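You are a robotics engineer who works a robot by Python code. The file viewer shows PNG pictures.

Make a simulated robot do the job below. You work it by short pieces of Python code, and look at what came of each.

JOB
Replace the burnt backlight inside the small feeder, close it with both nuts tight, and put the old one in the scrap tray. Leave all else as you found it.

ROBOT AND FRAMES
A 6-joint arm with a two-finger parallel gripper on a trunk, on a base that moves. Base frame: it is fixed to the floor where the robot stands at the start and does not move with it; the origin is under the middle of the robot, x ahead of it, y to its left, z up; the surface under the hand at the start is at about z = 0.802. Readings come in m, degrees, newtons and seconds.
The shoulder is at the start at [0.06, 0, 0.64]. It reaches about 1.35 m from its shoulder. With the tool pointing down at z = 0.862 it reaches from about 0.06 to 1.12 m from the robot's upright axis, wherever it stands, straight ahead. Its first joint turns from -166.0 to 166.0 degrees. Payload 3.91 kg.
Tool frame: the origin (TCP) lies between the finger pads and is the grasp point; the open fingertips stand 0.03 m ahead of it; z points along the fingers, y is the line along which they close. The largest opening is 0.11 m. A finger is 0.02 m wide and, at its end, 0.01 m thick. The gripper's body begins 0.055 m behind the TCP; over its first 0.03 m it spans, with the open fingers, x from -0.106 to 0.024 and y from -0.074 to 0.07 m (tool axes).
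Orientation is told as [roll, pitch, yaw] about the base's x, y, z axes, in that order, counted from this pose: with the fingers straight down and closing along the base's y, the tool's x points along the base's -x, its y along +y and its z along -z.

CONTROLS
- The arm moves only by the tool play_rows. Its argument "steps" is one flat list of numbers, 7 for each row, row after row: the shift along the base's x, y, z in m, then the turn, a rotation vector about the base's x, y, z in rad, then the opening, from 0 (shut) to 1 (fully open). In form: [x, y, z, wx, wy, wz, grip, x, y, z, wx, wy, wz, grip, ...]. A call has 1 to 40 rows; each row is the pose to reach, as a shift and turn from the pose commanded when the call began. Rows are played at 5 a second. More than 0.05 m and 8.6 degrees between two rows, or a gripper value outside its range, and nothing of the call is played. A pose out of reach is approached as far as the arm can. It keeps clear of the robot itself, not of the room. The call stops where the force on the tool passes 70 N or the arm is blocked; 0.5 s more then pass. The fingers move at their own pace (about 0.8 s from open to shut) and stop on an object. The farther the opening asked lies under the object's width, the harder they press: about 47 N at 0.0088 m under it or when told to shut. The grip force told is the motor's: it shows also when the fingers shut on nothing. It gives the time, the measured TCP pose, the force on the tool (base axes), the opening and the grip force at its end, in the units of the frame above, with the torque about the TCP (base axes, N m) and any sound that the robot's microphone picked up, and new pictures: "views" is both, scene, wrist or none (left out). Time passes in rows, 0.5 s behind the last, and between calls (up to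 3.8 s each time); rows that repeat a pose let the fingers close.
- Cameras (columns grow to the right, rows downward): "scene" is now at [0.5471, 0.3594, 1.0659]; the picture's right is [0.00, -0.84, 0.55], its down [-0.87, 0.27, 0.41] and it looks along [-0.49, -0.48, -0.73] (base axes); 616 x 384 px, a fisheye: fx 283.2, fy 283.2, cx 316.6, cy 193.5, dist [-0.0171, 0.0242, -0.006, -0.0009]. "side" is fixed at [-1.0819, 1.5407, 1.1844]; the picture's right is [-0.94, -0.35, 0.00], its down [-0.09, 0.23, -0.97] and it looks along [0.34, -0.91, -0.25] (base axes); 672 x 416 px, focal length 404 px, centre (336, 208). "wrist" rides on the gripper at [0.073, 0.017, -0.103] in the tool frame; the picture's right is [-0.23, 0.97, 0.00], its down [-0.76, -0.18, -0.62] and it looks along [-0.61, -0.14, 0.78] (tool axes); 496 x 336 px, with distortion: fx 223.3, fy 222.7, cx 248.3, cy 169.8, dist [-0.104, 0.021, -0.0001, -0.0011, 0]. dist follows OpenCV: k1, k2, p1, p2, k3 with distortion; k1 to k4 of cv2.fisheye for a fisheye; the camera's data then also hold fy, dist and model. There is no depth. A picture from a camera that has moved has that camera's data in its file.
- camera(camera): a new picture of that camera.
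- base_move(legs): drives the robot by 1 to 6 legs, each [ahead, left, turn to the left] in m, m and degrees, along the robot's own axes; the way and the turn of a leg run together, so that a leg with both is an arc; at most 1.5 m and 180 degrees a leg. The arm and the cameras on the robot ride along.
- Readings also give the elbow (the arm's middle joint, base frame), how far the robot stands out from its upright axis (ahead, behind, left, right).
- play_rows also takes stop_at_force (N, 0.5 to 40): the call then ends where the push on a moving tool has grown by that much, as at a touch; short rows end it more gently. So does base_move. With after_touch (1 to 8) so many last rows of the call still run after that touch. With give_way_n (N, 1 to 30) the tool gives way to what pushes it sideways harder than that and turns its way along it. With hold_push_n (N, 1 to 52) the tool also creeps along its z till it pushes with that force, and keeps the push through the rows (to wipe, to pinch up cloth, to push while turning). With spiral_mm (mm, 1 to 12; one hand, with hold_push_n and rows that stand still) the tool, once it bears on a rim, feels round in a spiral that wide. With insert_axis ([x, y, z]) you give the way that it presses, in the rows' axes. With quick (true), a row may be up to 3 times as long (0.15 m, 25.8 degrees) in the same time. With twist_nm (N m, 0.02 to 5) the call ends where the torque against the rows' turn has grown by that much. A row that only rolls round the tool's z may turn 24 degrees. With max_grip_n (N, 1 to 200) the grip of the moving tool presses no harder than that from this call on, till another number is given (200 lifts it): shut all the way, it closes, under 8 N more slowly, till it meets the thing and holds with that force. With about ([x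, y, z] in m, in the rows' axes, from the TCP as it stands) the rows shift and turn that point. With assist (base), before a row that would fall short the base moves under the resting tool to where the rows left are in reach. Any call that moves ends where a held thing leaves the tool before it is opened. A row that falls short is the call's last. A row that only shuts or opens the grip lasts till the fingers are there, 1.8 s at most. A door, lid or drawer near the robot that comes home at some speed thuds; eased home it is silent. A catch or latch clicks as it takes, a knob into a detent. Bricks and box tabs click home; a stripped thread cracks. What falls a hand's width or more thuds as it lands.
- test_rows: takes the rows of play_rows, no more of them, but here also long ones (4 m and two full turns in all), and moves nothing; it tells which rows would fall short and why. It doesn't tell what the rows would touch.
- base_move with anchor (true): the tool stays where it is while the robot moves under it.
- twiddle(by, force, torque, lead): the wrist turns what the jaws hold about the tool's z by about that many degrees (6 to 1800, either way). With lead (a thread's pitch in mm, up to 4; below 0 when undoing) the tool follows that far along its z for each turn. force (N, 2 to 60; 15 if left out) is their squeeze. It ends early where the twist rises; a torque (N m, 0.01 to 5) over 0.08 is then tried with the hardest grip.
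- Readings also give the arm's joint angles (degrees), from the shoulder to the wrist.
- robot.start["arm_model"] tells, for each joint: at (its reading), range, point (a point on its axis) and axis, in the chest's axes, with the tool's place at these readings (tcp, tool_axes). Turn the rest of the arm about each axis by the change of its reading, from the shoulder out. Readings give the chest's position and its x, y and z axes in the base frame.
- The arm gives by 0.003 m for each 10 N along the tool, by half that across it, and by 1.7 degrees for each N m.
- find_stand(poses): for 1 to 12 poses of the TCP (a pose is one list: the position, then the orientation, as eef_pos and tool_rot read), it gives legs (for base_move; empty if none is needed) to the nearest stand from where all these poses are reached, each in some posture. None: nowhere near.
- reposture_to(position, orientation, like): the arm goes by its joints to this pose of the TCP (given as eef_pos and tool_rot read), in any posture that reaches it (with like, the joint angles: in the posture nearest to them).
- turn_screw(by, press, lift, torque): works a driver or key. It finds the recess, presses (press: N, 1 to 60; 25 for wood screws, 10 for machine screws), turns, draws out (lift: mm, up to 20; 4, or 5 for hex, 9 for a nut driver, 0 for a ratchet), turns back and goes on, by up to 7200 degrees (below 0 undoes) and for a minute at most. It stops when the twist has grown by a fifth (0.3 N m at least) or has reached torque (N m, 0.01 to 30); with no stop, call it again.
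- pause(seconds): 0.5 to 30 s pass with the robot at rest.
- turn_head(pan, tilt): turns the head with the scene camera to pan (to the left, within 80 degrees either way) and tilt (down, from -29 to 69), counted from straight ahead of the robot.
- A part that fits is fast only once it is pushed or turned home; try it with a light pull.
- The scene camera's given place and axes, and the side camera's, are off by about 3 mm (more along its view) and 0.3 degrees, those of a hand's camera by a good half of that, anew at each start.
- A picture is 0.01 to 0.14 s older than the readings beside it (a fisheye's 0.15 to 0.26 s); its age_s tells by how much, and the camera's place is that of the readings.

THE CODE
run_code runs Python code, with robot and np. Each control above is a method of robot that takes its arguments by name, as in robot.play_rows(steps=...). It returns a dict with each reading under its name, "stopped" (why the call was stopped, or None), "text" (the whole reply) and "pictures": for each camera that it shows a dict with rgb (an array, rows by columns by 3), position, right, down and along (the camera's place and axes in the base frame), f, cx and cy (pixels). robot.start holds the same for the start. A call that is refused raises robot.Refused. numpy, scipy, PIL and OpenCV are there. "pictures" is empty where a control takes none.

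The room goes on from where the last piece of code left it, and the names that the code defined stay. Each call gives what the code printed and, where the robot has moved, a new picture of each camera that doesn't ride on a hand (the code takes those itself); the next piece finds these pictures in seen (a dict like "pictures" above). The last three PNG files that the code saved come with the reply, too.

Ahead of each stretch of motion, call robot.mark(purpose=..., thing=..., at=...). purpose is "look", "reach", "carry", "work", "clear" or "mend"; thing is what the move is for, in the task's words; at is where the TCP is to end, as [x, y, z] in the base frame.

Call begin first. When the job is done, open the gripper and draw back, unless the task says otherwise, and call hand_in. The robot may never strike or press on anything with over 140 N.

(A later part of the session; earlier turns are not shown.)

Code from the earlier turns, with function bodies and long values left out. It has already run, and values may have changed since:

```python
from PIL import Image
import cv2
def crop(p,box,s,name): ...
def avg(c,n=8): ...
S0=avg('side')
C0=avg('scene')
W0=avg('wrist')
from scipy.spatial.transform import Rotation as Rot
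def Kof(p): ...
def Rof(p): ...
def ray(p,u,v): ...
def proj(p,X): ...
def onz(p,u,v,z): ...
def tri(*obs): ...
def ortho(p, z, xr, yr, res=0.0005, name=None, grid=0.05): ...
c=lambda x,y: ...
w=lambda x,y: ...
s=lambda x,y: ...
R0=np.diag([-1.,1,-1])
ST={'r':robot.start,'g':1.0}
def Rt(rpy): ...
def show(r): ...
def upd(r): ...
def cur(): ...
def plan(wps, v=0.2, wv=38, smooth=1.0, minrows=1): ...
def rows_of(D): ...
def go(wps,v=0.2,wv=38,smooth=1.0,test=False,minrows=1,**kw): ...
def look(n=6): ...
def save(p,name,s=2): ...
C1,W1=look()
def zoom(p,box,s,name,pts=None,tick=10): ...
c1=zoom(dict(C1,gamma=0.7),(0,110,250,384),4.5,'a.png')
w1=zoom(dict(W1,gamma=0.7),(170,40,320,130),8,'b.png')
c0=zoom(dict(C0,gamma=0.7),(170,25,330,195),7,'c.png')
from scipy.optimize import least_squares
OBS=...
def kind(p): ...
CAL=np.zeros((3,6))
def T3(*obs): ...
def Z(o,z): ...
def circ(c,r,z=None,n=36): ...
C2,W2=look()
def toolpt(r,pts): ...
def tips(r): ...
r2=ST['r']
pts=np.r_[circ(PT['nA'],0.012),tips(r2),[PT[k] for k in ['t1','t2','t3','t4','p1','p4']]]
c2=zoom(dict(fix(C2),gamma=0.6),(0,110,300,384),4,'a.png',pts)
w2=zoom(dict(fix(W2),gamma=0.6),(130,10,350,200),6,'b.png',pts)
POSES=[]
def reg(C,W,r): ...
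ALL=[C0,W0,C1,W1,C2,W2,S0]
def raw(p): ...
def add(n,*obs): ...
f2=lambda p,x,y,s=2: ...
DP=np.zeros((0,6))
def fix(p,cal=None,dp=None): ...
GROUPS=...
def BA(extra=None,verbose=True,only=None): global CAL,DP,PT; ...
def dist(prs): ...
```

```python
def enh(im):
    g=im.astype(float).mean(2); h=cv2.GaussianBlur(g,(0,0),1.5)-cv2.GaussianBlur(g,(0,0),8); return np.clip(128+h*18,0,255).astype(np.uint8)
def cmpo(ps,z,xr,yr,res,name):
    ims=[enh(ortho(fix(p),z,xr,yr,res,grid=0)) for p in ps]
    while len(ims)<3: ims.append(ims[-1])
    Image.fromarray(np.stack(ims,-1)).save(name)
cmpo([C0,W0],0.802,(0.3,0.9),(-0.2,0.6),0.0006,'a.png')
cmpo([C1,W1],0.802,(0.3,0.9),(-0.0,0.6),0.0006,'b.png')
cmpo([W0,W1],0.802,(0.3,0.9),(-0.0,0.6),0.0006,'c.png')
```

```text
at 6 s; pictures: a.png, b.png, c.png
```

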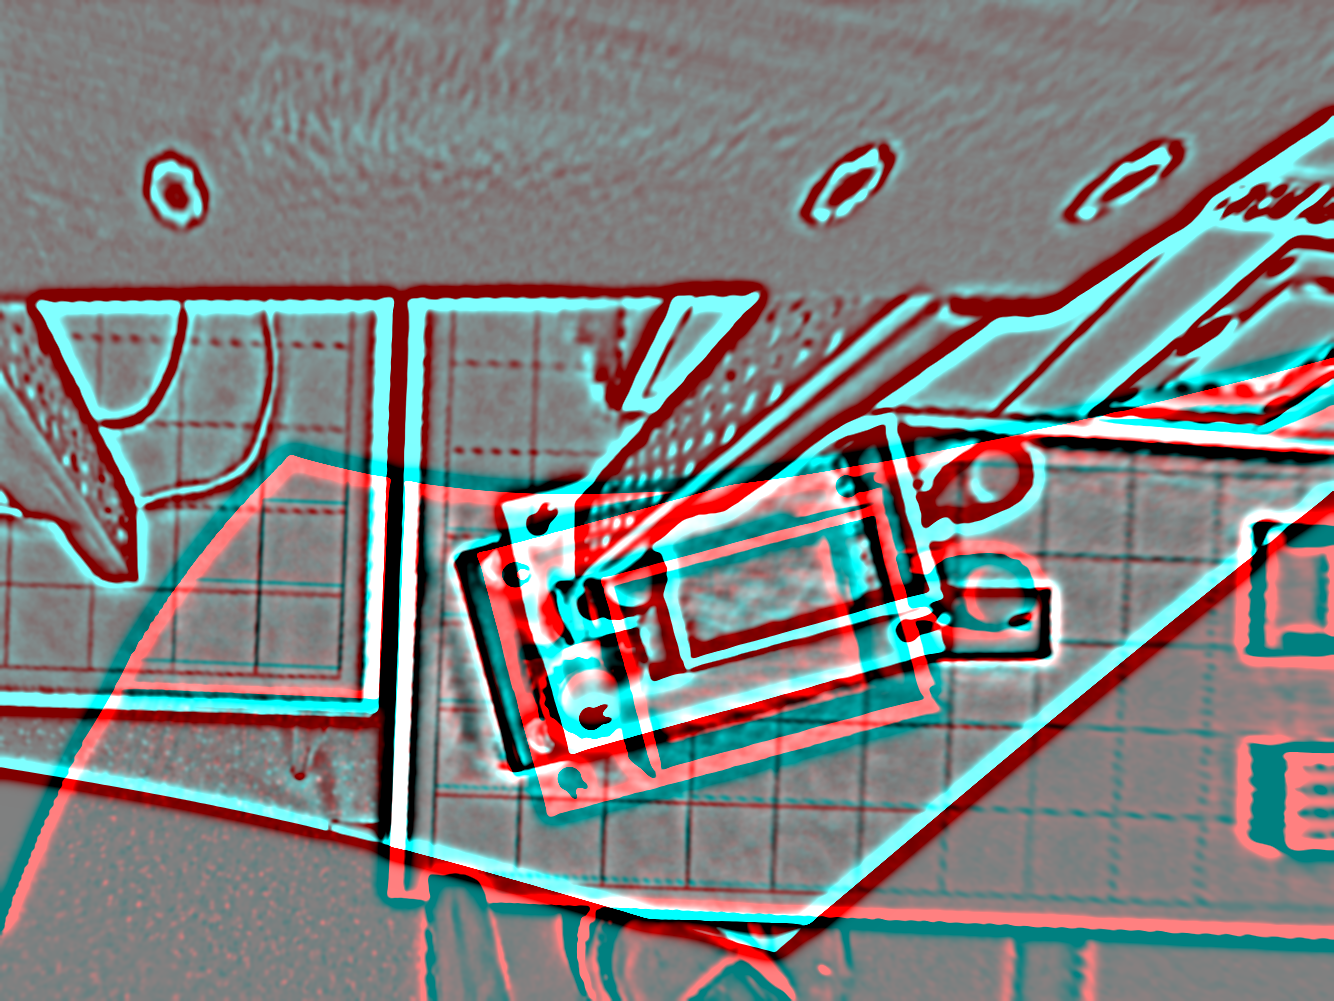

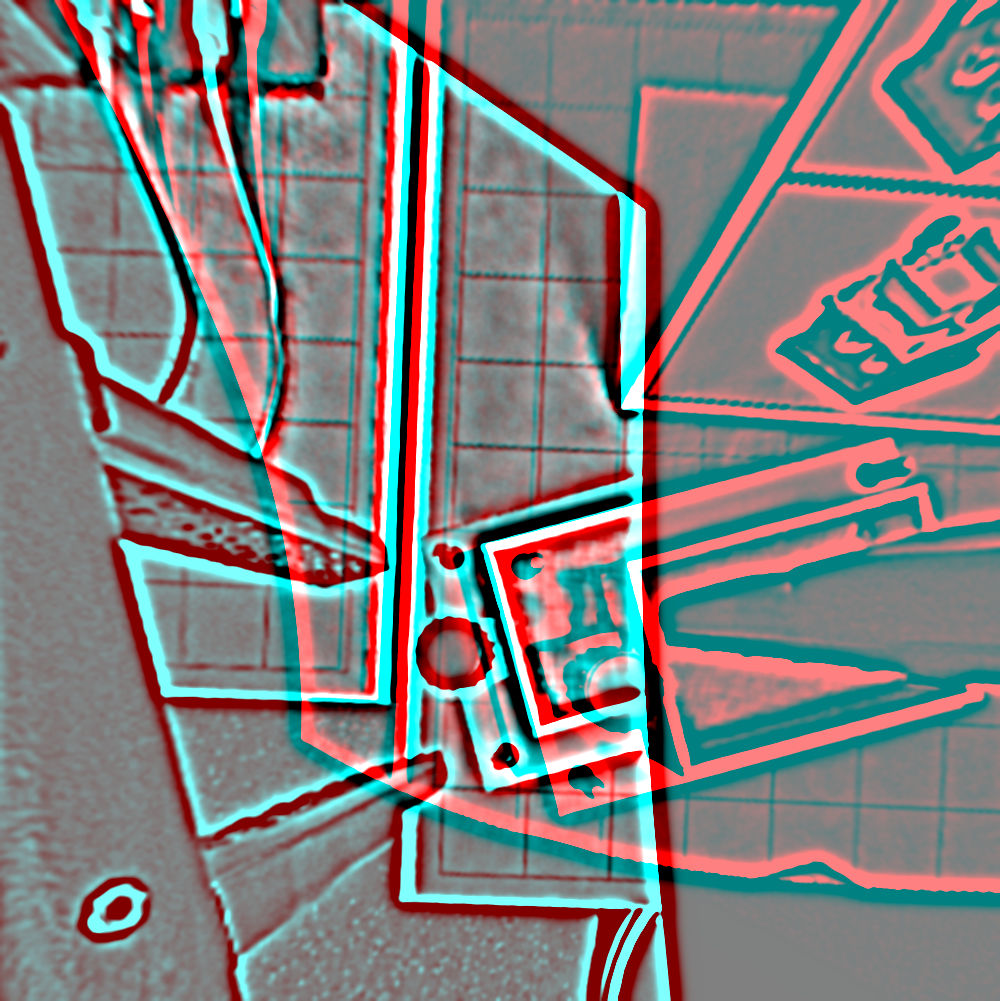

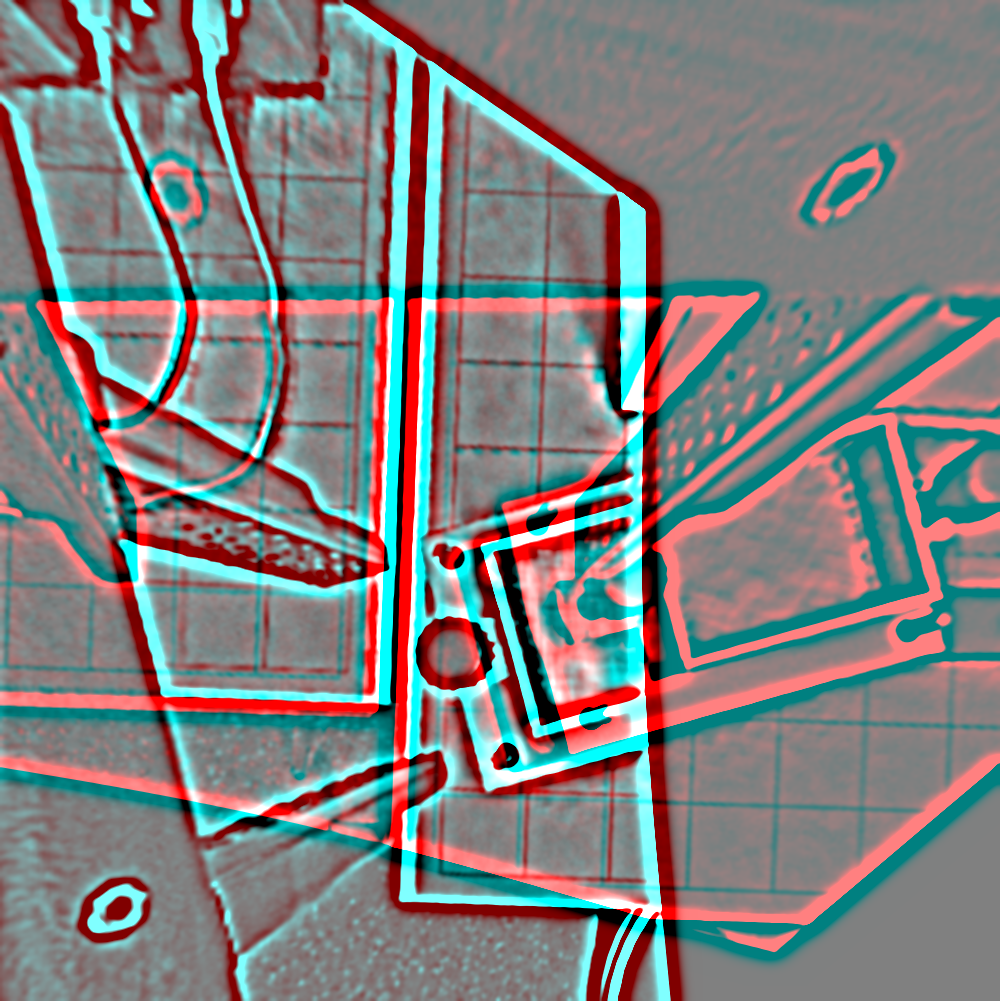

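```python
from scipy.ndimage import map_coordinates, gaussian_filter1d
GR=np.array([0.4235,0.288,np.radians(-2.0),0.0514,0.0512,0.802])  # origin x,y, angle, sx, sy, z
def gridw(G,a,b):
    ca,sa=np.cos(G[2]),np.sin(G[2]); a=np.asarray(a,float); b=np.asarray(b,float)
    return np.stack([G[0]+ca*a-sa*b,G[1]+sa*a+ca*b,np.full(np.broadcast(a,b).shape,G[5])],-1)
def detect(p,rng=0.006):
    q=fix(p); im=p['rgb'].astype(float); g=im.mean(2); green=((im[...,1]>im[...,0]*1.2)&(im[...,1]>im[...,2]*1.12)&(g>50)).astype(np.uint8)
    green=cv2.erode(green,np.ones((7,7),np.uint8),borderValue=0).astype(float)
    out=[]; ns=np.arange(-rng-.004,rng+.00401,0.0002); ts=np.linspace(-.008,.008,21)
    for ax in (0,1):
        for i in (range(0,9) if ax==0 else range(-14,1)):
            for t in (np.arange(-14,0.8,0.5) if ax==0 else np.arange(-1,9,0.5))+0.25:
                N,T=np.meshgrid(ns,ts)
                X=gridw(GR,i*GR[3]+N,t*GR[4]+T) if ax==0 else gridw(GR,t*GR[3]+T,i*GR[4]+N)
                cc=(X[10,len(ns)//2]-q['position']); 
                if np.linalg.norm(cc)>0.55 or cc@q['along']/np.linalg.norm(cc)<0.4: continue
                uv=proj(q,X)
                if map_coordinates(green,[uv[...,1],uv[...,0]],order=0).min()<1: continue
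                pr=map_coordinates(g,[uv[...,1],uv[...,0]],order=1).mean(0); pr=np.log(pr)
                pr=pr-np.polyval(np.polyfit(ns,pr,1),ns)
                h=gaussian_filter1d(pr,3)-gaussian_filter1d(pr,14); k=20+np.argmin(h[20:-20])
                oth=np.r_[h[:max(k-14,0)],h[k+14:]]
                if h[k]<-0.006 and oth.min()>0.45*h[k]: out.append([ax,i,*uv[10,k],np.linalg.norm(uv[10,k+1]-uv[10,k])/0.0002])
    return np.array(out).reshape(-1,5)
GL=[(p,detect(p)) for p in [C0,W0,C1,W1,C2,W2]]
print([len(l) for p,l in GL])
def rays(p,uv):
    K=Kof(p); x=(uv[:,0]-K[0,2])/K[0,0]; y=(uv[:,1]-K[1,2])/K[1,1]
    if p.get('model')=='fisheye':
        td=np.hypot(x,y); k=p['dist']; t=td.copy()
        for i in range(8): t=t-(t*(1+k[0]*t**2+k[1]*t**4+k[2]*t**6+k[3]*t**8)-td)/(1+3*k[0]*t**2+5*k[1]*t**4+7*k[2]*t**6+9*k[3]*t**8)
        d=np.stack([np.sin(t)*x/td,np.sin(t)*y/td,np.cos(t)],1)
    else:
        n=cv2.undistortPointsIter(uv.reshape(-1,1,2).copy(),K,np.array(p['dist']),None,None,(3,40,1e-11))[:,0]; d=np.c_[n,np.ones(len(n))]
    return d@Rof(p)
CAL=np.c_[CAL[:,:6],np.zeros((3,5))]
def fix(p,cal=None,dp=None):
    cal=CAL if cal is None else cal; dp=DP if dp is None else dp
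    if p.get('fixed'): p=dict(p['fixed'],**({'gamma':p['gamma']} if 'gamma' in p else {}))
    d=cal[kind(p)]; R=Rof(p); U,_,V=np.linalg.svd(R); R=U@V; q=dict(p); pos=p['position']+R.T@d[:3]
    R2=Rot.from_rotvec(d[3:6]).as_matrix()@R
    i=p.get('pid')
    if i is not None and i<len(dp):
        t=np.array(POSES[i]['eef_pos']); Q=Rot.from_rotvec(dp[i,3:]).as_matrix(); pos=t+dp[i,:3]+Q@(pos-t); R2=R2@Q.T
    q['position']=pos; q['right'],q['down'],q['along']=R2; q['fixed']=p
    q['f']=p['f']*(1+d[6]); q['fy']=p.get('fy',p['f'])*(1+d[6]+d[10]); q['cx']=p['cx']+d[7]*250; q['cy']=p['cy']+d[8]*250
    if 'dist' in p: q['dist']=np.array(p['dist'],float); q['dist'][0]+=d[9]
    return q
def BA(extra=None,verbose=True,only=None,si=1.0,zs=0.002):
    global CAL,PT,DP,GR
    names=[n for n in OBS if len(OBS[n])>1]; X0=np.array([T3(*OBS[n])[0] for n in names]); m=len(POSES); o=39+6*m
    I=list(si*np.array([.01,.008,.008,.005,.002]))
    sig=np.array([[.002,.002,.003]+[np.radians(.25)]*3+I,[.0012,.0012,.002]+[np.radians(.2)]*3+I,[.002,.002,.003]+[np.radians(.25)]*3+I])
    sp=np.array([.0004]*3+[np.radians(.15)]*3)
    by={}
    for i,n in enumerate(names):
        for p,u,v in OBS[n]:
            p=raw(p); by.setdefault(id(p),[p,[],[]]); by[id(p)][1].append(i); by[id(p)][2].append([u,v])
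    def gres(cal,dp,G):
        out=[]
        for p,l in GL:
            if len(l)==0: continue
            q=fix(p,cal,dp); d=rays(q,l[:,2:4]); X=q['position']+d*((G[5]-q['position'][2])/d[:,2])[:,None]
            ca,sa=np.cos(G[2]),np.sin(G[2]); a=ca*(X[:,0]-G[0])+sa*(X[:,1]-G[1]); b=-sa*(X[:,0]-G[0])+ca*(X[:,1]-G[1])
            out.append(np.where(l[:,0]==0,a-l[:,1]*G[3],b-l[:,1]*G[4])*l[:,4]*0.0513/G[3])
        return out
    def res(x):
        cal=x[:33].reshape(3,11); G=x[33:39]; dp=x[39:o].reshape(m,6); XX=x[o:].reshape(-1,3); X=dict(zip(names,XX)); r=[]
        for p,ii,uv in by.values(): r+=list(((proj(fix(p,cal,dp),XX[ii])-uv)/0.4).ravel())
        for g in gres(cal,dp,G): r+=list(g/0.3)
        r+=list((cal/sig).ravel())+list((dp/sp).ravel())+[(G[5]-0.802)/zs]
        for g in GROUPS:
            z=np.array([X[n][2] for n in g]); r+=list((z-z.mean())/0.0003)
        if extra: r+=list(extra(cal,X))
        return np.array(r)
    so=least_squares(res,np.r_[CAL.ravel(),GR,np.zeros(6*m),X0.ravel()],loss='soft_l1',f_scale=1.5,x_scale=0.001,max_nfev=30)
    CAL=so.x[:33].reshape(3,11); GR=so.x[33:39]; DP=so.x[39:o].reshape(m,6); PT=dict(zip(names,so.x[o:].reshape(-1,3)))
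    sd=np.sqrt(np.diag(np.linalg.inv(so.jac.T@so.jac)))
    print('cost',so.cost,len(so.fun)-len(so.x),'grid',GR,sd[38],[round(float(np.median(abs(g))),2) for g in gres(CAL,DP,GR)]); print(np.c_[CAL[:,:3]*1000,np.degrees(CAL[:,3:6]),CAL[:,6]*100,CAL[:,7:9]*250,CAL[:,9:]*100].round(2)); print(np.c_[DP[:,:3]*1000,np.degrees(DP[:,3:])].round(2))
    if verbose:
      for i,n in enumerate(names):
        if only is None or n in only: print(n,PT[n],(sd[o+3*i:o+3+3*i]*1000).round(1),[round(float(np.linalg.norm(proj(fix(p),PT[n])-[u,v])),1) for p,u,v in OBS[n]])
BA(zs=0.02)
dist([('t1','t2'),('t4','t3'),('t1','t4'),('t2','t3'),('nA','nB'),('p1','p4')])
```

```text
[52, 36, 50, 26, 34, 22]
cost 226.35258590208247 324 grid [ 0.4219  0.2856 -0.0367  0.0534  0.053   0.7927] 0.0023235896396057425 [0.11, 0.26, 0.19, 0.69, 0.13, 0.07]
[[ 0.5  -3.96 -2.58  0.18  0.16 -0.11 -0.14 -2.85  0.37 -0.    0.07]
 [-1.66 -0.65 -1.67  0.05  0.05  0.12 -0.56 -3.27 -0.84  0.01 -0.13]
 [-0.   -0.   -0.    0.   -0.   -0.    0.    0.    0.    0.    0.  ]]
[[-0.06 -0.06  0.57  0.01  0.02  0.01]
 [ 0.57  0.13 -2.09  0.01 -0.05  0.02]
 [-0.44 -0.07  0.17  0.03  0.05 -0.05]]
nA [0.5074 0.2894 0.905 ] [0.5 0.7 1.8] [0.5, 0.2, 0.6, 0.4, 0.5]
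nB [0.5491 0.1409 0.9047] [0.9 2.  1.8] [0.3, 2.1]
t1 [0.4733 0.2592 0.8926] [0.8 0.9 1.8] [0.9, 1.1, 0.2, 0.5, 0.8]
t2 [0.5031 0.1484 0.8928] [0.9 1.9 1.8] [0.7, 0.1, 0.4]
t3 [0.5823 0.1704 0.8927] [0.9 1.7 1.8] [0.4, 0.2, 0.3]
t4 [0.5525 0.281  0.8928] [0.5 0.8 1.8] [0.7, 0.3, 0.8, 0.7, 0.4]
p1 [0.4409 0.2897 0.8592] [1.  0.8 1.9] [0.5, 0.5, 0.8, 0.6, 0.3]
p4 [0.5643 0.324  0.8591] [0.5 0.5 1.9] [1.1, 1.1, 0.4, 0.8, 0.2, 0.2]
b1 [0.437  0.2914 0.8059] [1.1 0.9 2.5] [0.6, 2.0, 1.2, 0.3]
b4 [0.5664 0.3273 0.8058] [0.5 0.6 2.5] [0.5, 1.0, 0.2, 0.4]
post4 [0.5546 0.3059 0.8717] [0.5 0.8 2.3] [0.3, 0.7, 0.2]
post1 [0.4581 0.2795 0.8717] [1.1 1.1 2.3] [0.5, 0.4]
h4 [0.5544 0.3063 0.8593] [0.5 0.6 1.9] [0.4, 0.4, 0.8, 1.6, 0.5, 0.1]
h1 [0.4582 0.2797 0.8592] [0.8 0.8 1.9] [0.4, 0.1, 0.6, 2.2, 0.5]
p3 [0.614  0.1408 0.8591] [1.1 2.3 2. ] [0.8, 1.0]
ear1 [0.4894 0.2967 0.8726] [0.8 1.  2.4] [0.2, 0.1]
ear2 [0.5177 0.3048 0.8726] [0.5 0.9 2.4] [0.1, 0.1]
sheetBL [0.6572 0.2277 0.799 ] [1.3 1.3 2.4] [0.7, 0.5, 0.1, 0.3]
matc [0.356  0.3569 0.7874] [2.5 0.9 3.3] [0.9, 1.0]
greyc [0.4763 0.3748 0.7848] [0.9 0.8 3.2] [1.2, 1.3, 0.6, 2.3]
pp1 [ 0.5076 -0.0319  0.7989] [1.5 4.4 2.9] [0.6, 0.5]
pp2 [ 0.5473 -0.032   0.7989] [1.5 4.3 2.9] [0.1, 0.2]
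t1 t2 0.1147 -74.97
t4 t3 0.1146 -74.92
t1 t4 0.0821 15.36
t2 t3 0.0822 15.46
nA nB 0.1542 -74.33
p1 p4 0.1281 15.5
at 6 s; pictures: none, as the robot has not moved
```

```python
print(T3(c2(188,858),w2(880,603)),tips(r2)[6])
print(T3(c2(446,602),w2(553,820)),tips(r2)[0])
pts=np.r_[circ(PT['nA'],0.013),circ(PT['nA'],0.0145,PT['nA'][2]-0.012),tips(r2),[PT[k] for k in ['t1','t2','t3','t4','p1','p4']]]
zoom(dict(fix(C2),gamma=0.6),(0,200,180,384),6,'a.png',pts)
zoom(dict(fix(W2),gamma=0.6),(170,80,330,200),8,'b.png',pts)
zoom(dict(fix(S0),gamma=0.7),(50,125,170,215),10,'c.png',np.r_[pts[::4],tips(r2),[PT[k] for k in PT]]);
```

```text
Traceback (most recent call last):
  File "code11", line 2, in <module>
    print(T3(c2(188,858),w2(880,603)),tips(r2)[6])
          ~~^^^^^^^^^^^^^^^^^^^^^^^^^
  File "code6", line 26, in T3
    def T3(*obs): return tri(*[(fix(p),u,v) for p,u,v in obs])
                                ~~~^^^
  File "code10", line 40, in fix
    if p.get('fixed'): p=dict(p['fixed'],**({'gamma':p['gamma']} if 'gamma' in p else {}))
                         ~~~~^^^^^^^^^^^^^^^^^^^^^^^^^^^^^^^^^^^^^^^^^^^^^^^^^^^^^^^^^^^^^
TypeError: 'bool' object is not iterable
at 6 s; pictures: none, as the robot has not moved
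```

```python
c2=lambda x,y:(C2,x/4-.5,110+y/4-.5); w2=lambda x,y:(W2,130+x/6-.5,10+y/6-.5)
print(T3(c2(188,858),w2(880,603)),tips(r2)[6])
print(T3(c2(446,602),w2(553,820)),tips(r2)[0])
pts=np.r_[circ(PT['nA'],0.013),circ(PT['nA'],0.0145,PT['nA'][2]-0.012),tips(r2),[PT[k] for k in ['t1','t2','t3','t4','p1','p4']]]
zoom(dict(fix(C2),gamma=0.6),(0,200,180,384),6,'a.png',pts)
zoom(dict(fix(W2),gamma=0.6),(170,80,330,200),8,'b.png',pts)
zoom(dict(fix(S0),gamma=0.7),(30,125,170,215),9,'c.png',np.r_[tips(robot.start),[PT[k] for k in PT]]);
```

```text
(array([0.488 , 0.2731, 0.9021]), [0.0007, 0.0007]) [0.4898 0.2752 0.9056]
(array([0.5247, 0.303 , 0.901 ]), [0.0005, 0.0005]) [0.5233 0.3048 0.9056]
at 6 s; pictures: a.png, b.png, c.png
```

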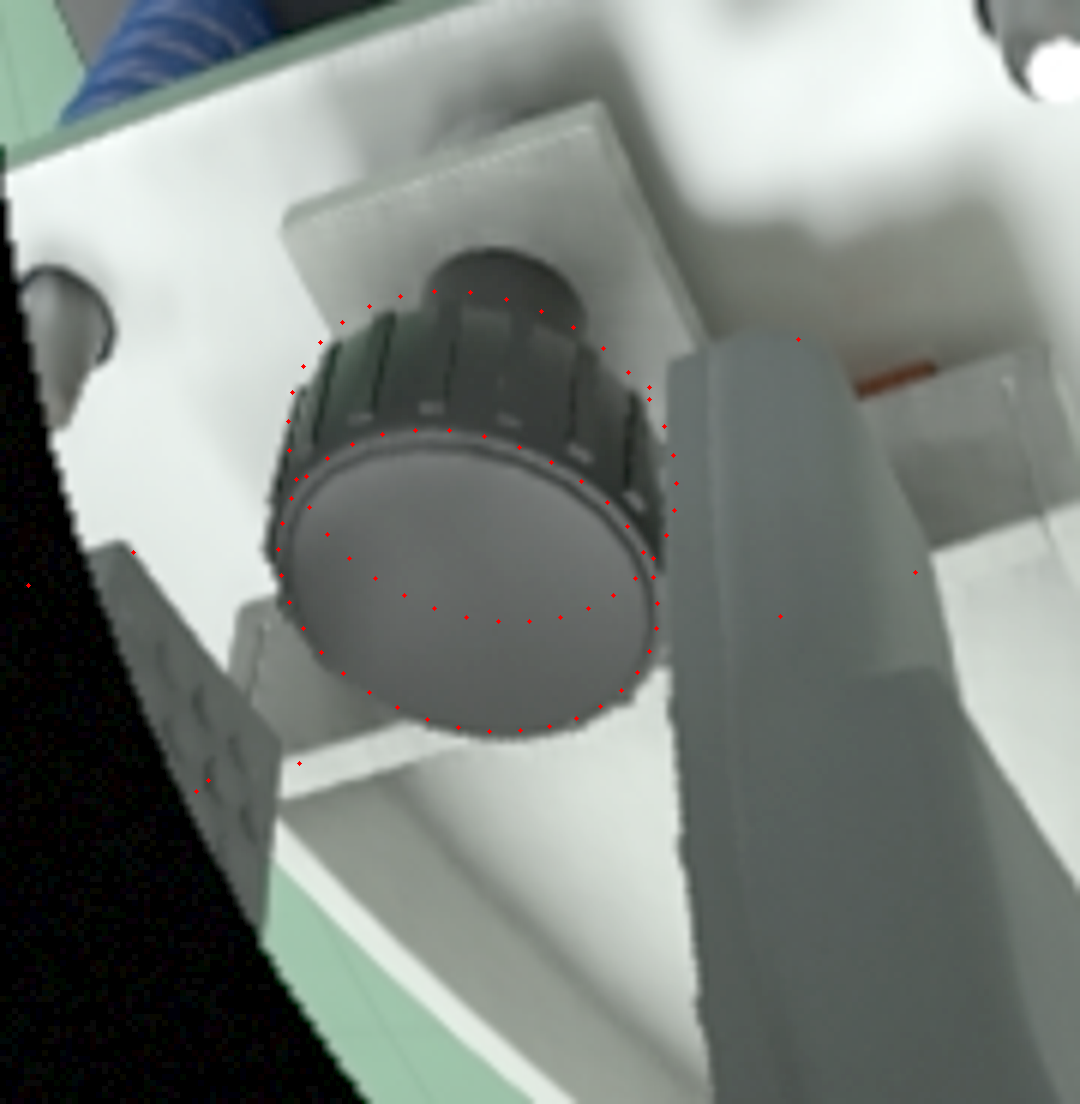

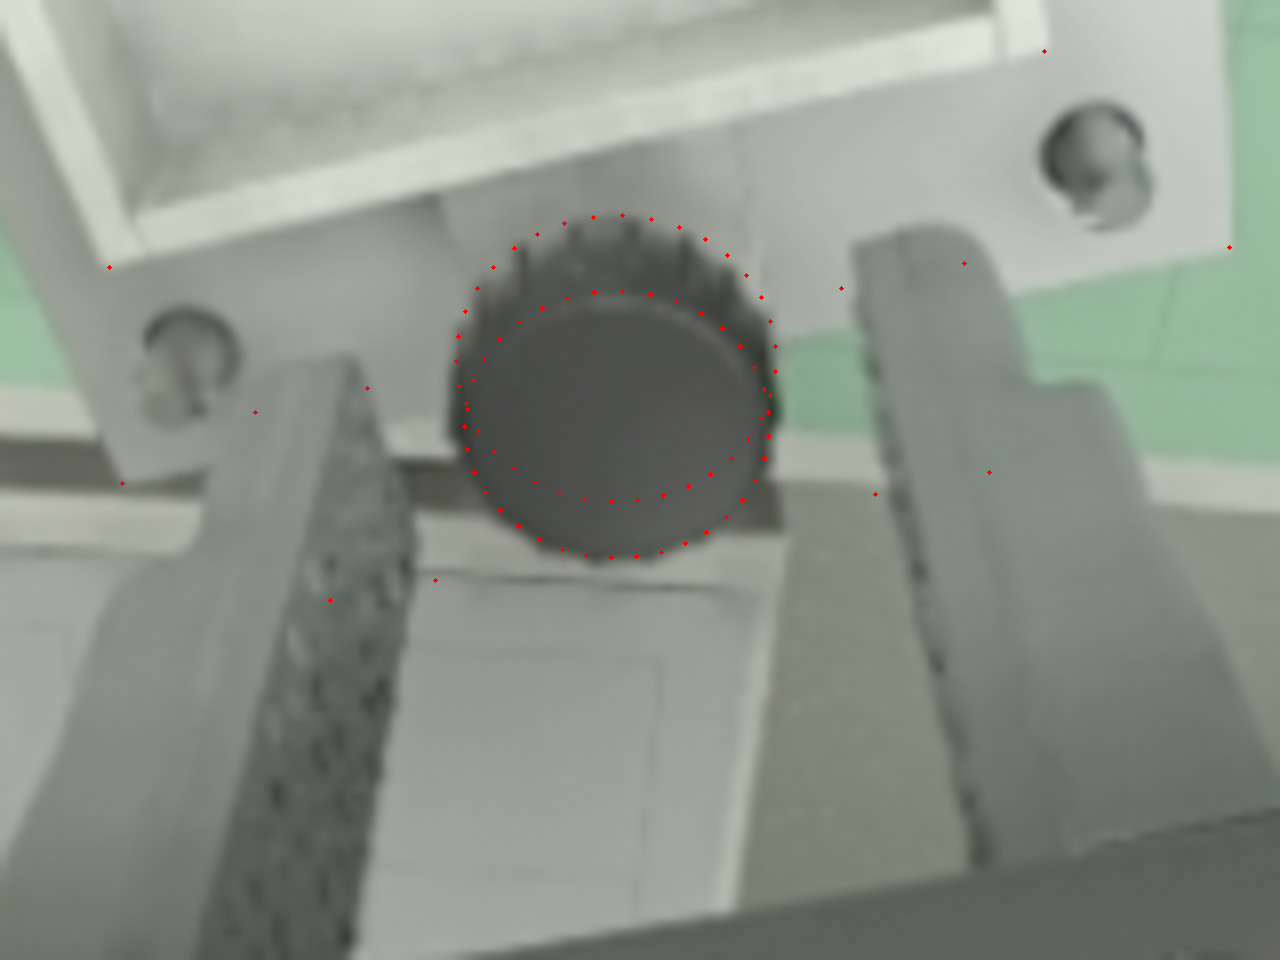

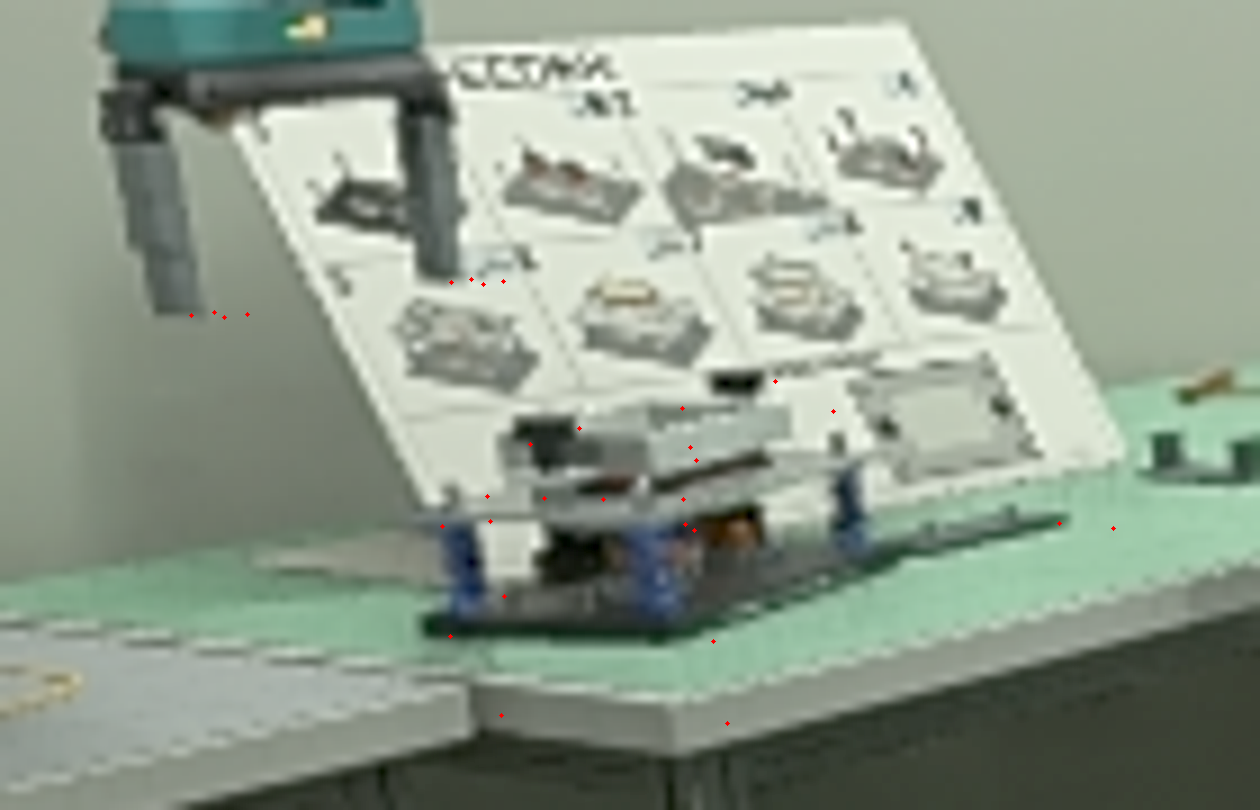

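```python
add('fA',c2(188,858),w2(880,603)); add('fB',c2(446,602),w2(553,820))
def ex(cal,X):
    t=tips(r2); mid=(X['fA']+X['fB'])/2-(t[6]+t[0])/2
    return list(mid/np.array([.0005,.0005,.001]))
BA(ex,zs=0.001)
dist([('t1','t2'),('t4','t3'),('t1','t4'),('t2','t3'),('nA','nB'),('p1','p4')])
mid=(PT['fA']+PT['fB'])/2
print('nut rel. to fingertips',PT['nA']-mid,'rim',PT['t1'][2]-mid[2])
tg=cur()[0]+np.r_[(PT['nA']-mid)[:2],-0.0058]; print(tg)
go([(tg,105,0.037)],v=0.05)
robot.mark(purpose='work',thing='undo the left nut',at=[float(x) for x in tg])
r=upd(robot.twiddle(by=-720,force=20,torque=1.0,lead=-1.0)); ST['g']=r['opening']/0.11
C3,W3=look(); r3=r; save(C3,'a.png'); save(W3,'b.png',2.5)
```

```text
cost 241.17995826087068 329 grid [ 0.4245  0.2874 -0.0364  0.0521  0.0518  0.7998] 0.0012219319931165119 [0.11, 0.25, 0.18, 0.72, 0.13, 0.11]
[[ 1.23 -3.05 -3.29  0.16  0.2  -0.12 -0.24 -3.    0.43  0.04  0.08]
 [-1.86  2.1  -0.52  0.06  0.08  0.13 -0.3  -2.99 -0.77  0.05 -0.13]
 [ 0.    0.   -0.   -0.    0.   -0.    0.    0.    0.   -0.    0.  ]]
[[-0.08 -0.09  0.17  0.04  0.06 -0.  ]
 [ 0.57  0.21 -2.04  0.   -0.07  0.02]
 [-0.48  0.07  1.27  0.03  0.03 -0.05]]
nA [0.5081 0.291  0.9093] [0.4 0.5 0.9] [0.5, 0.2, 0.4, 0.3, 0.7]
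nB [0.5488 0.1459 0.9091] [0.8 1.4 1. ] [0.3, 2.0]
t1 [0.4747 0.2615 0.8974] [0.5 0.6 0.9] [0.9, 1.0, 0.3, 0.5, 1.2]
t2 [0.5039 0.1533 0.8975] [0.8 1.3 1. ] [0.7, 0.1, 0.4]
t3 [0.5812 0.1747 0.8975] [0.7 1.2 1. ] [0.4, 0.2, 0.3]
t4 [0.5521 0.2828 0.8976] [0.4 0.5 0.9] [0.7, 0.3, 0.9, 0.5, 0.3]
p1 [0.443  0.2914 0.8648] [0.7 0.5 1. ] [0.6, 0.4, 0.9, 0.6, 0.4]
p4 [0.5637 0.3249 0.8647] [0.4 0.4 1. ] [1.1, 1.1, 0.4, 0.9, 0.1, 0.3]
b1 [0.4393 0.2931 0.8127] [0.8 0.7 1.5] [0.6, 1.9, 1.3, 0.3]
b4 [0.5657 0.3281 0.8126] [0.5 0.5 1.6] [0.5, 0.9, 0.2, 0.4]
post4 [0.5542 0.3072 0.877 ] [0.4 0.7 1.6] [0.3, 0.7, 0.3]
post1 [0.4599 0.2814 0.877 ] [0.9 0.9 1.7] [0.5, 0.4]
h4 [0.554  0.3076 0.8649] [0.4 0.4 1. ] [0.4, 0.4, 0.8, 1.7, 0.5, 0.2]
h1 [0.46   0.2816 0.8648] [0.6 0.5 1. ] [0.5, 0.1, 0.5, 2.2, 0.7]
p3 [0.6122 0.146  0.8647] [1.  1.8 1. ] [0.8, 1.1]
ear1 [0.4904 0.298  0.8775] [0.7 0.9 1.8] [0.2, 0.1]
ear2 [0.5181 0.3059 0.8774] [0.4 0.8 1.8] [0.1, 0.1]
sheetBL [0.6544 0.2309 0.806 ] [1.  0.9 1.4] [0.7, 0.5, 0.1, 0.3]
matc [0.3601 0.3572 0.7945] [2.  0.9 2.5] [0.8, 0.9]
greyc [0.4777 0.3745 0.7923] [0.7 0.8 2.4] [1.4, 1.3, 0.6, 2.3]
pp1 [ 0.5083 -0.0226  0.8059] [1.3 3.5 2.1] [0.7, 0.5]
pp2 [ 0.5471 -0.0227  0.8058] [1.4 3.4 2.1] [0.2, 0.2]
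fA [0.4886 0.275  0.9065] [0.5 0.5 0.9] [0.6, 1.3]
fB [0.5246 0.3044 0.9055] [0.4 0.4 0.9] [0.3, 0.9]
t1 t2 0.1121 -74.92
t4 t3 0.1119 -74.9
t1 t4 0.0803 15.39
t2 t3 0.0803 15.47
nA nB 0.1507 -74.32
p1 p4 0.1253 15.51
nut rel. to fingertips [0.0014 0.0013 0.0033] rim -0.008653344501549642
[0.5079 0.2913 0.9298]
{'stopped': None, 'clock': 6.6, 'eef_pos': [0.5077, 0.2932, 0.9301], 'tool_rot': [0.0, 0.1, 105.0], 'force': [0.9, 0.4, 0.6], 'torque': [0.0, 0.03, 0.02], 'opening': 0.0369, 'grasp_force': 0.1, 'joint angles': [-33.2, -5.3, 0.0, 110.4, -0.1, 74.7, -71.7]}
["joints allow a turn about the tool's z of: [240.0, -100.0]"]
{'stopped': None, 'clock': 41.1, 'eef_pos': [0.5083, 0.2912, 0.9353], 'tool_rot': [-0.2, -0.5, 105.0], 'force': [0.7, -1.0, 0.3], 'torque': [0.0, 0.01, -0.02], 'opening': 0.0408, 'grasp_force': 0.0, 'joint angles': [-33.0, -5.4, 0.0, 110.0, 0.4, 74.9, -72.2]}
['mean force: [0.47, 0.39, -1.68]', 'fingers rolled: -720.0', 'strokes: 5']
at 41 s; pictures: scene, side, a.png, b.png
```

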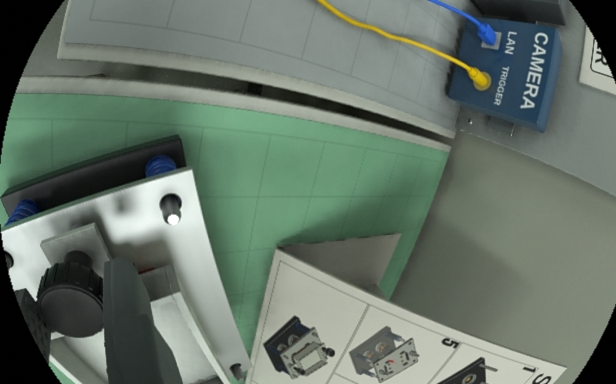

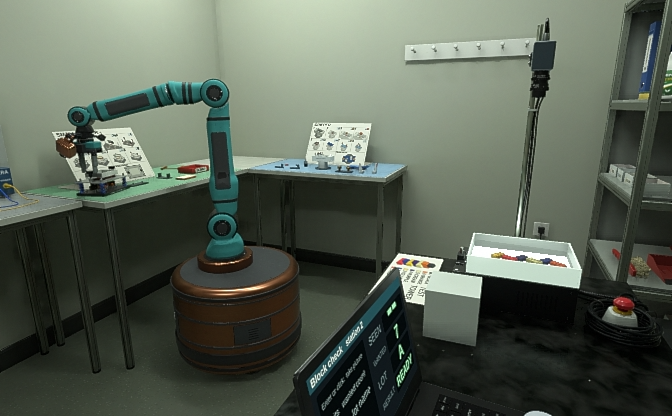

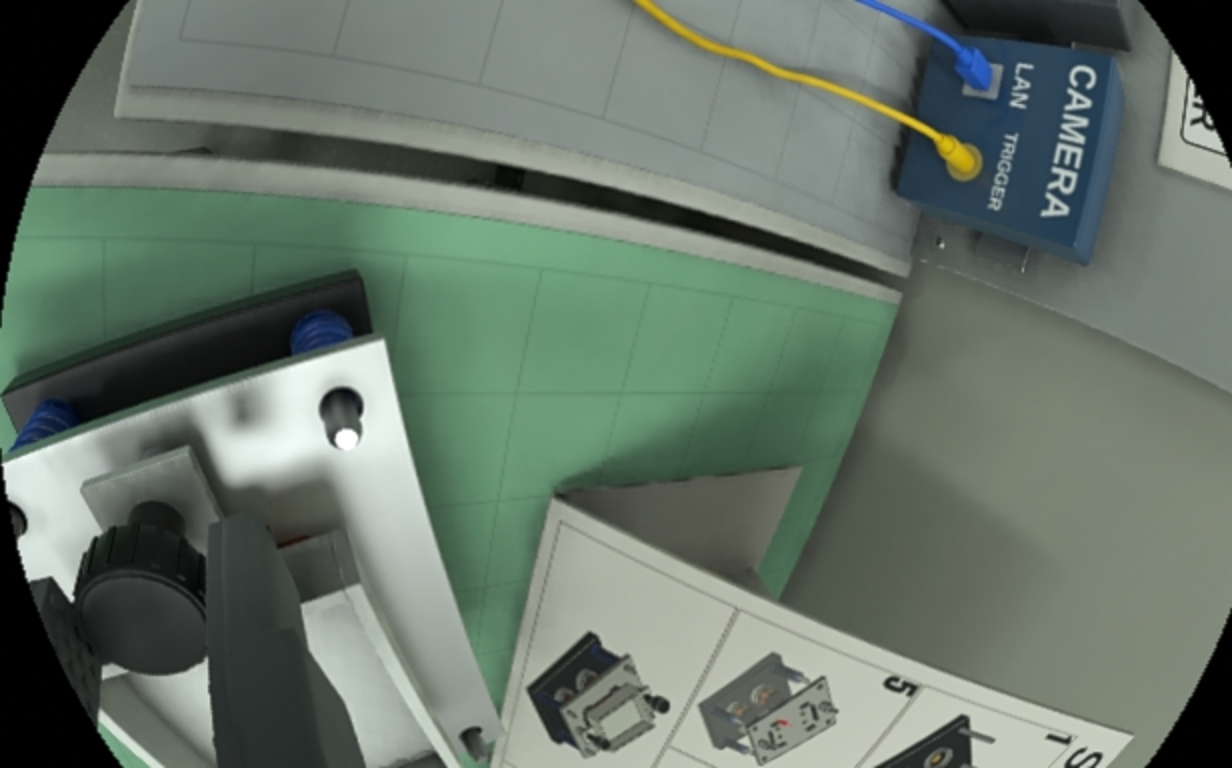

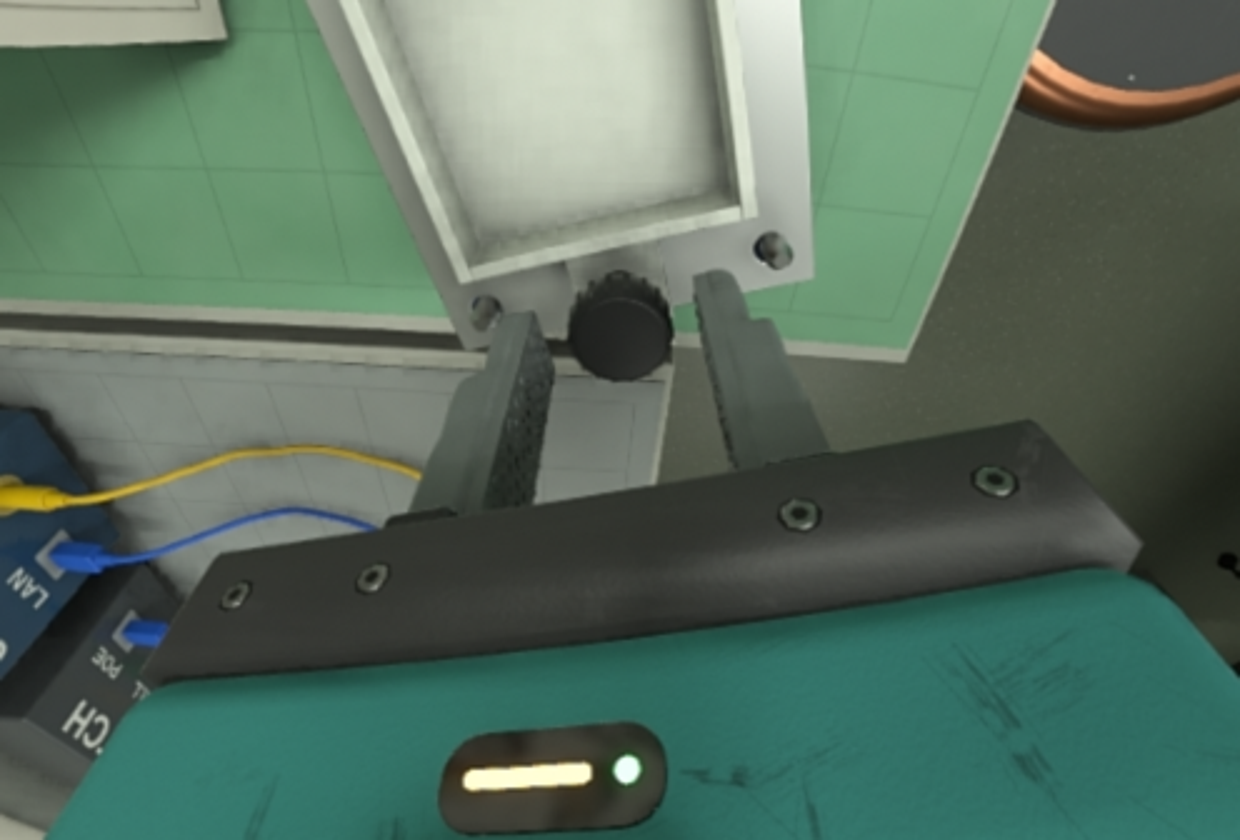

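```python
print(r3['text'])
def reg(C,W,r):
    C['pid']=W['pid']=len(POSES); POSES.append(r); ALL.extend([C,W])
reg(C3,W3,r3)
pts=np.r_[circ(PT['nA'],0.013),[PT[k] for k in ['t1','t2','t3','t4','p1','p4','ear1','ear2','post4','b1','b4']]]
c3=zoom(dict(fix(C3),gamma=0.6),(0,120,230,384),4.5,'a.png',pts)
w3=zoom(dict(fix(W3),gamma=0.6),(170,70,340,200),7.5,'b.png',pts)
```

```text
clock: 41.1
eef_pos: [0.5083, 0.2912, 0.9353]
tool_rot: [-0.2, -0.5, 105.0]
force: [0.7, -1.0, 0.3]
mean force: [0.47, 0.39, -1.68]
torque: [0.0, 0.01, -0.02]
opening: 0.0408
grasp_force: 0.0
joint angles: [-33.0, -5.4, 0.0, 110.0, 0.4, 74.9, -72.2]
elbow: [0.0518, -0.0058, 1.2333]
robot x, y, heading: [-0.0012, -0.0002, 0.1]
stands out: [0.573, 0.305, 0.41, 0.305]
chest position: [0.0611, 0.0013, 0.6391]
chest axes: [[1.0, 0.0, -0.0023], [0.0, 1.0, -0.0009], [0.0023, 0.0009, 1.0]]
head pan, tilt: [-33.0, 29.3]
fingers rolled: -720.0
strokes: 5
at 41 s; pictures: a.png, b.png
```

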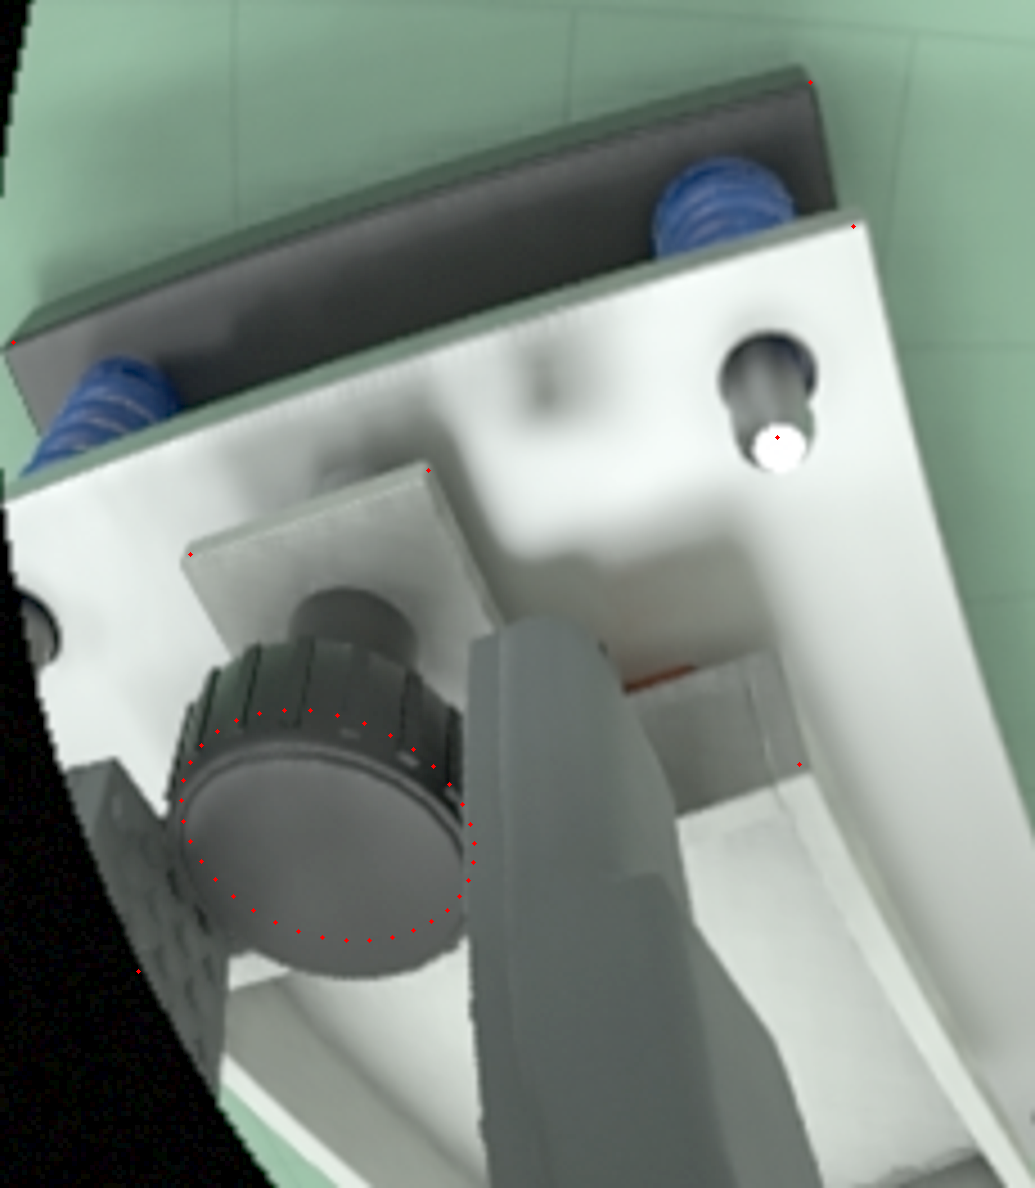

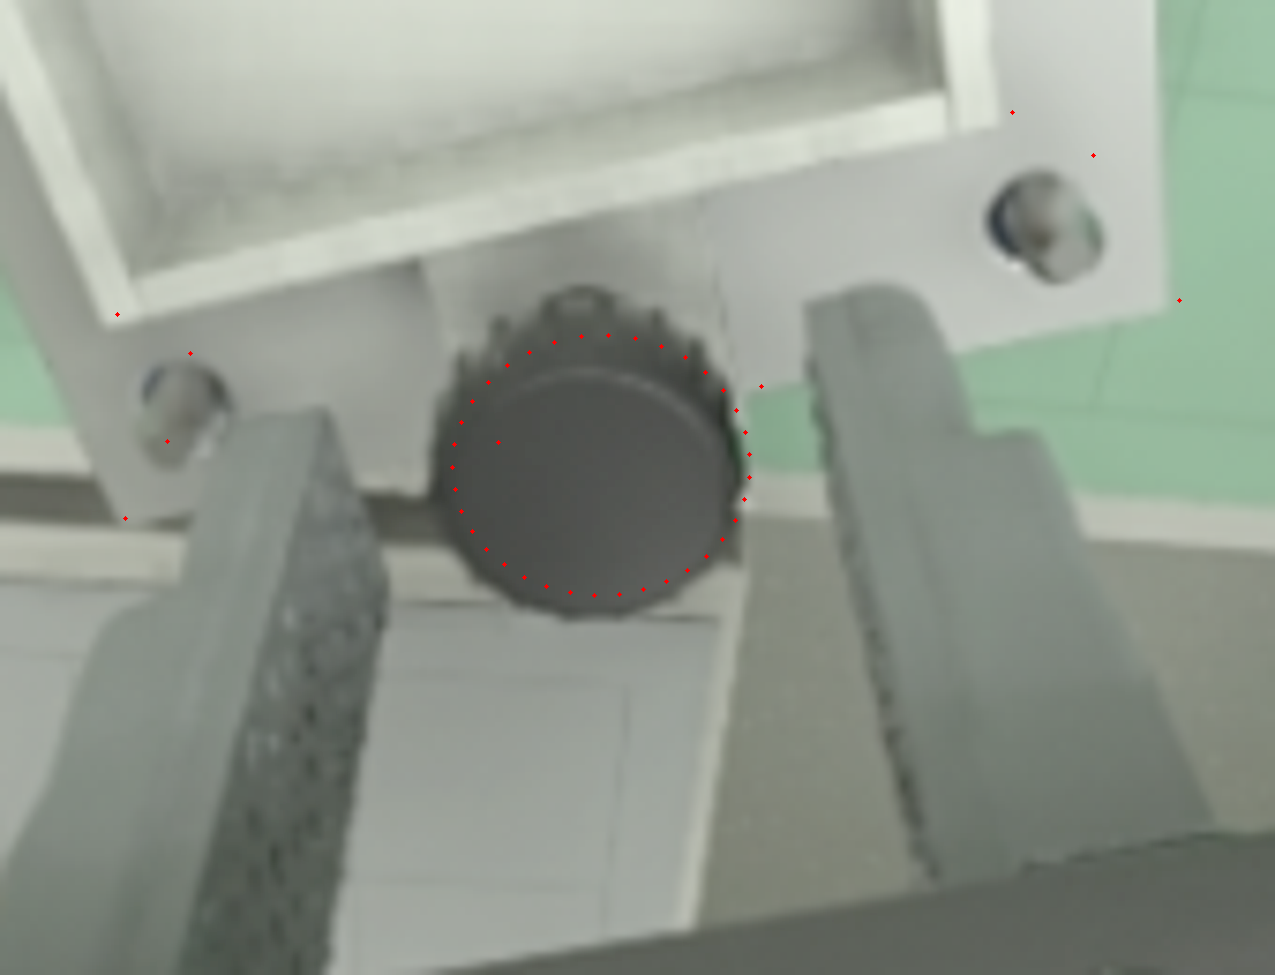

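```python
print('nut',T3(c3(328,863),w3(590,494)),T3(c2(310,754),w2(702,746)))
print('t4',T3(c3(807,772),w3(108,329)),T3(w2(318,619),c2(724,694)))
print('p4',T3(c3(864,221),w3(119,529)),T3(w2(331,783),c2(775,222)))
print('post4',T3(c3(778,446),w3(163,445)),PT['post4'])
print('tips',T3(c3(228,935),w3(806,303)),T3(c3(471,640),w3(389,590)))
```

```text
nut (array([0.5088, 0.2913, 0.9129]), [0.0002, 0.0002]) (array([0.508 , 0.2913, 0.9096]), [0.0001, 0.0001])
t4 (array([0.5525, 0.2834, 0.8995]), [0.0, 0.0]) (array([0.5522, 0.2827, 0.8975]), [0.0002, 0.0002])
p4 (array([0.5645, 0.3257, 0.8657]), [0.0001, 0.0001]) (array([0.5637, 0.3249, 0.8648]), [0.0, 0.0])
post4 (array([0.5542, 0.3069, 0.8783]), [0.0001, 0.0001]) [0.5542 0.3072 0.877 ]
tips (array([0.4919, 0.2758, 0.9058]), [0.0005, 0.0005]) (array([0.5259, 0.3067, 0.9061]), [0.0015, 0.0015])
at 41 s; pictures: none, as the robot has not moved
```

```python
go([([0.5083,0.2912,0.9315],105,0.037)],v=0.05)
r=upd(robot.twiddle(by=-1440,force=20,torque=1.0,lead=-1.0)); ST['g']=r['opening']/0.11
C4,W4=look(); r4=r; reg(C4,W4,r4)
pts=np.r_[circ(PT['nA'],0.013),[PT[k] for k in ['t1','t2','t3','t4','p1','p4','ear1','ear2','post4','b1','b4']]]
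c4=zoom(dict(fix(C4),gamma=0.6),(0,120,230,384),4.5,'a.png',pts)
w4=zoom(dict(fix(W4),gamma=0.6),(170,70,340,200),7.5,'b.png',pts)
```

```text
{'stopped': None, 'clock': 41.9, 'eef_pos': [0.508, 0.2913, 0.9308], 'tool_rot': [-0.2, 0.2, 105.1], 'force': [0.3, 0.1, 0.4], 'torque': [0.03, -0.03, -0.01], 'opening': 0.038, 'grasp_force': 0.1, 'joint angles': [-33.2, -5.3, 0.0, 110.3, -0.2, 74.8, -71.8]}
["joints allow a turn about the tool's z of: [240.0, -100.0]"]
{'stopped': 'it has come off its thread and is still held', 'clock': 76.4, 'eef_pos': [0.5091, 0.2904, 0.9365], 'tool_rot': [-0.8, 0.0, -174.4], 'force': [0.3, -0.1, 1.1], 'torque': [-0.01, 0.01, 0.01], 'opening': 0.0257, 'grasp_force': 18.0, 'joint angles': [-32.8, -5.5, 0.0, 109.8, 0.7, 75.2, -153.0]}
['fingers rolled: -800.0', 'strokes: 5', 'stopped: it has come off its thread and is still held']
at 76 s; pictures: scene, side, a.png, b.png
```

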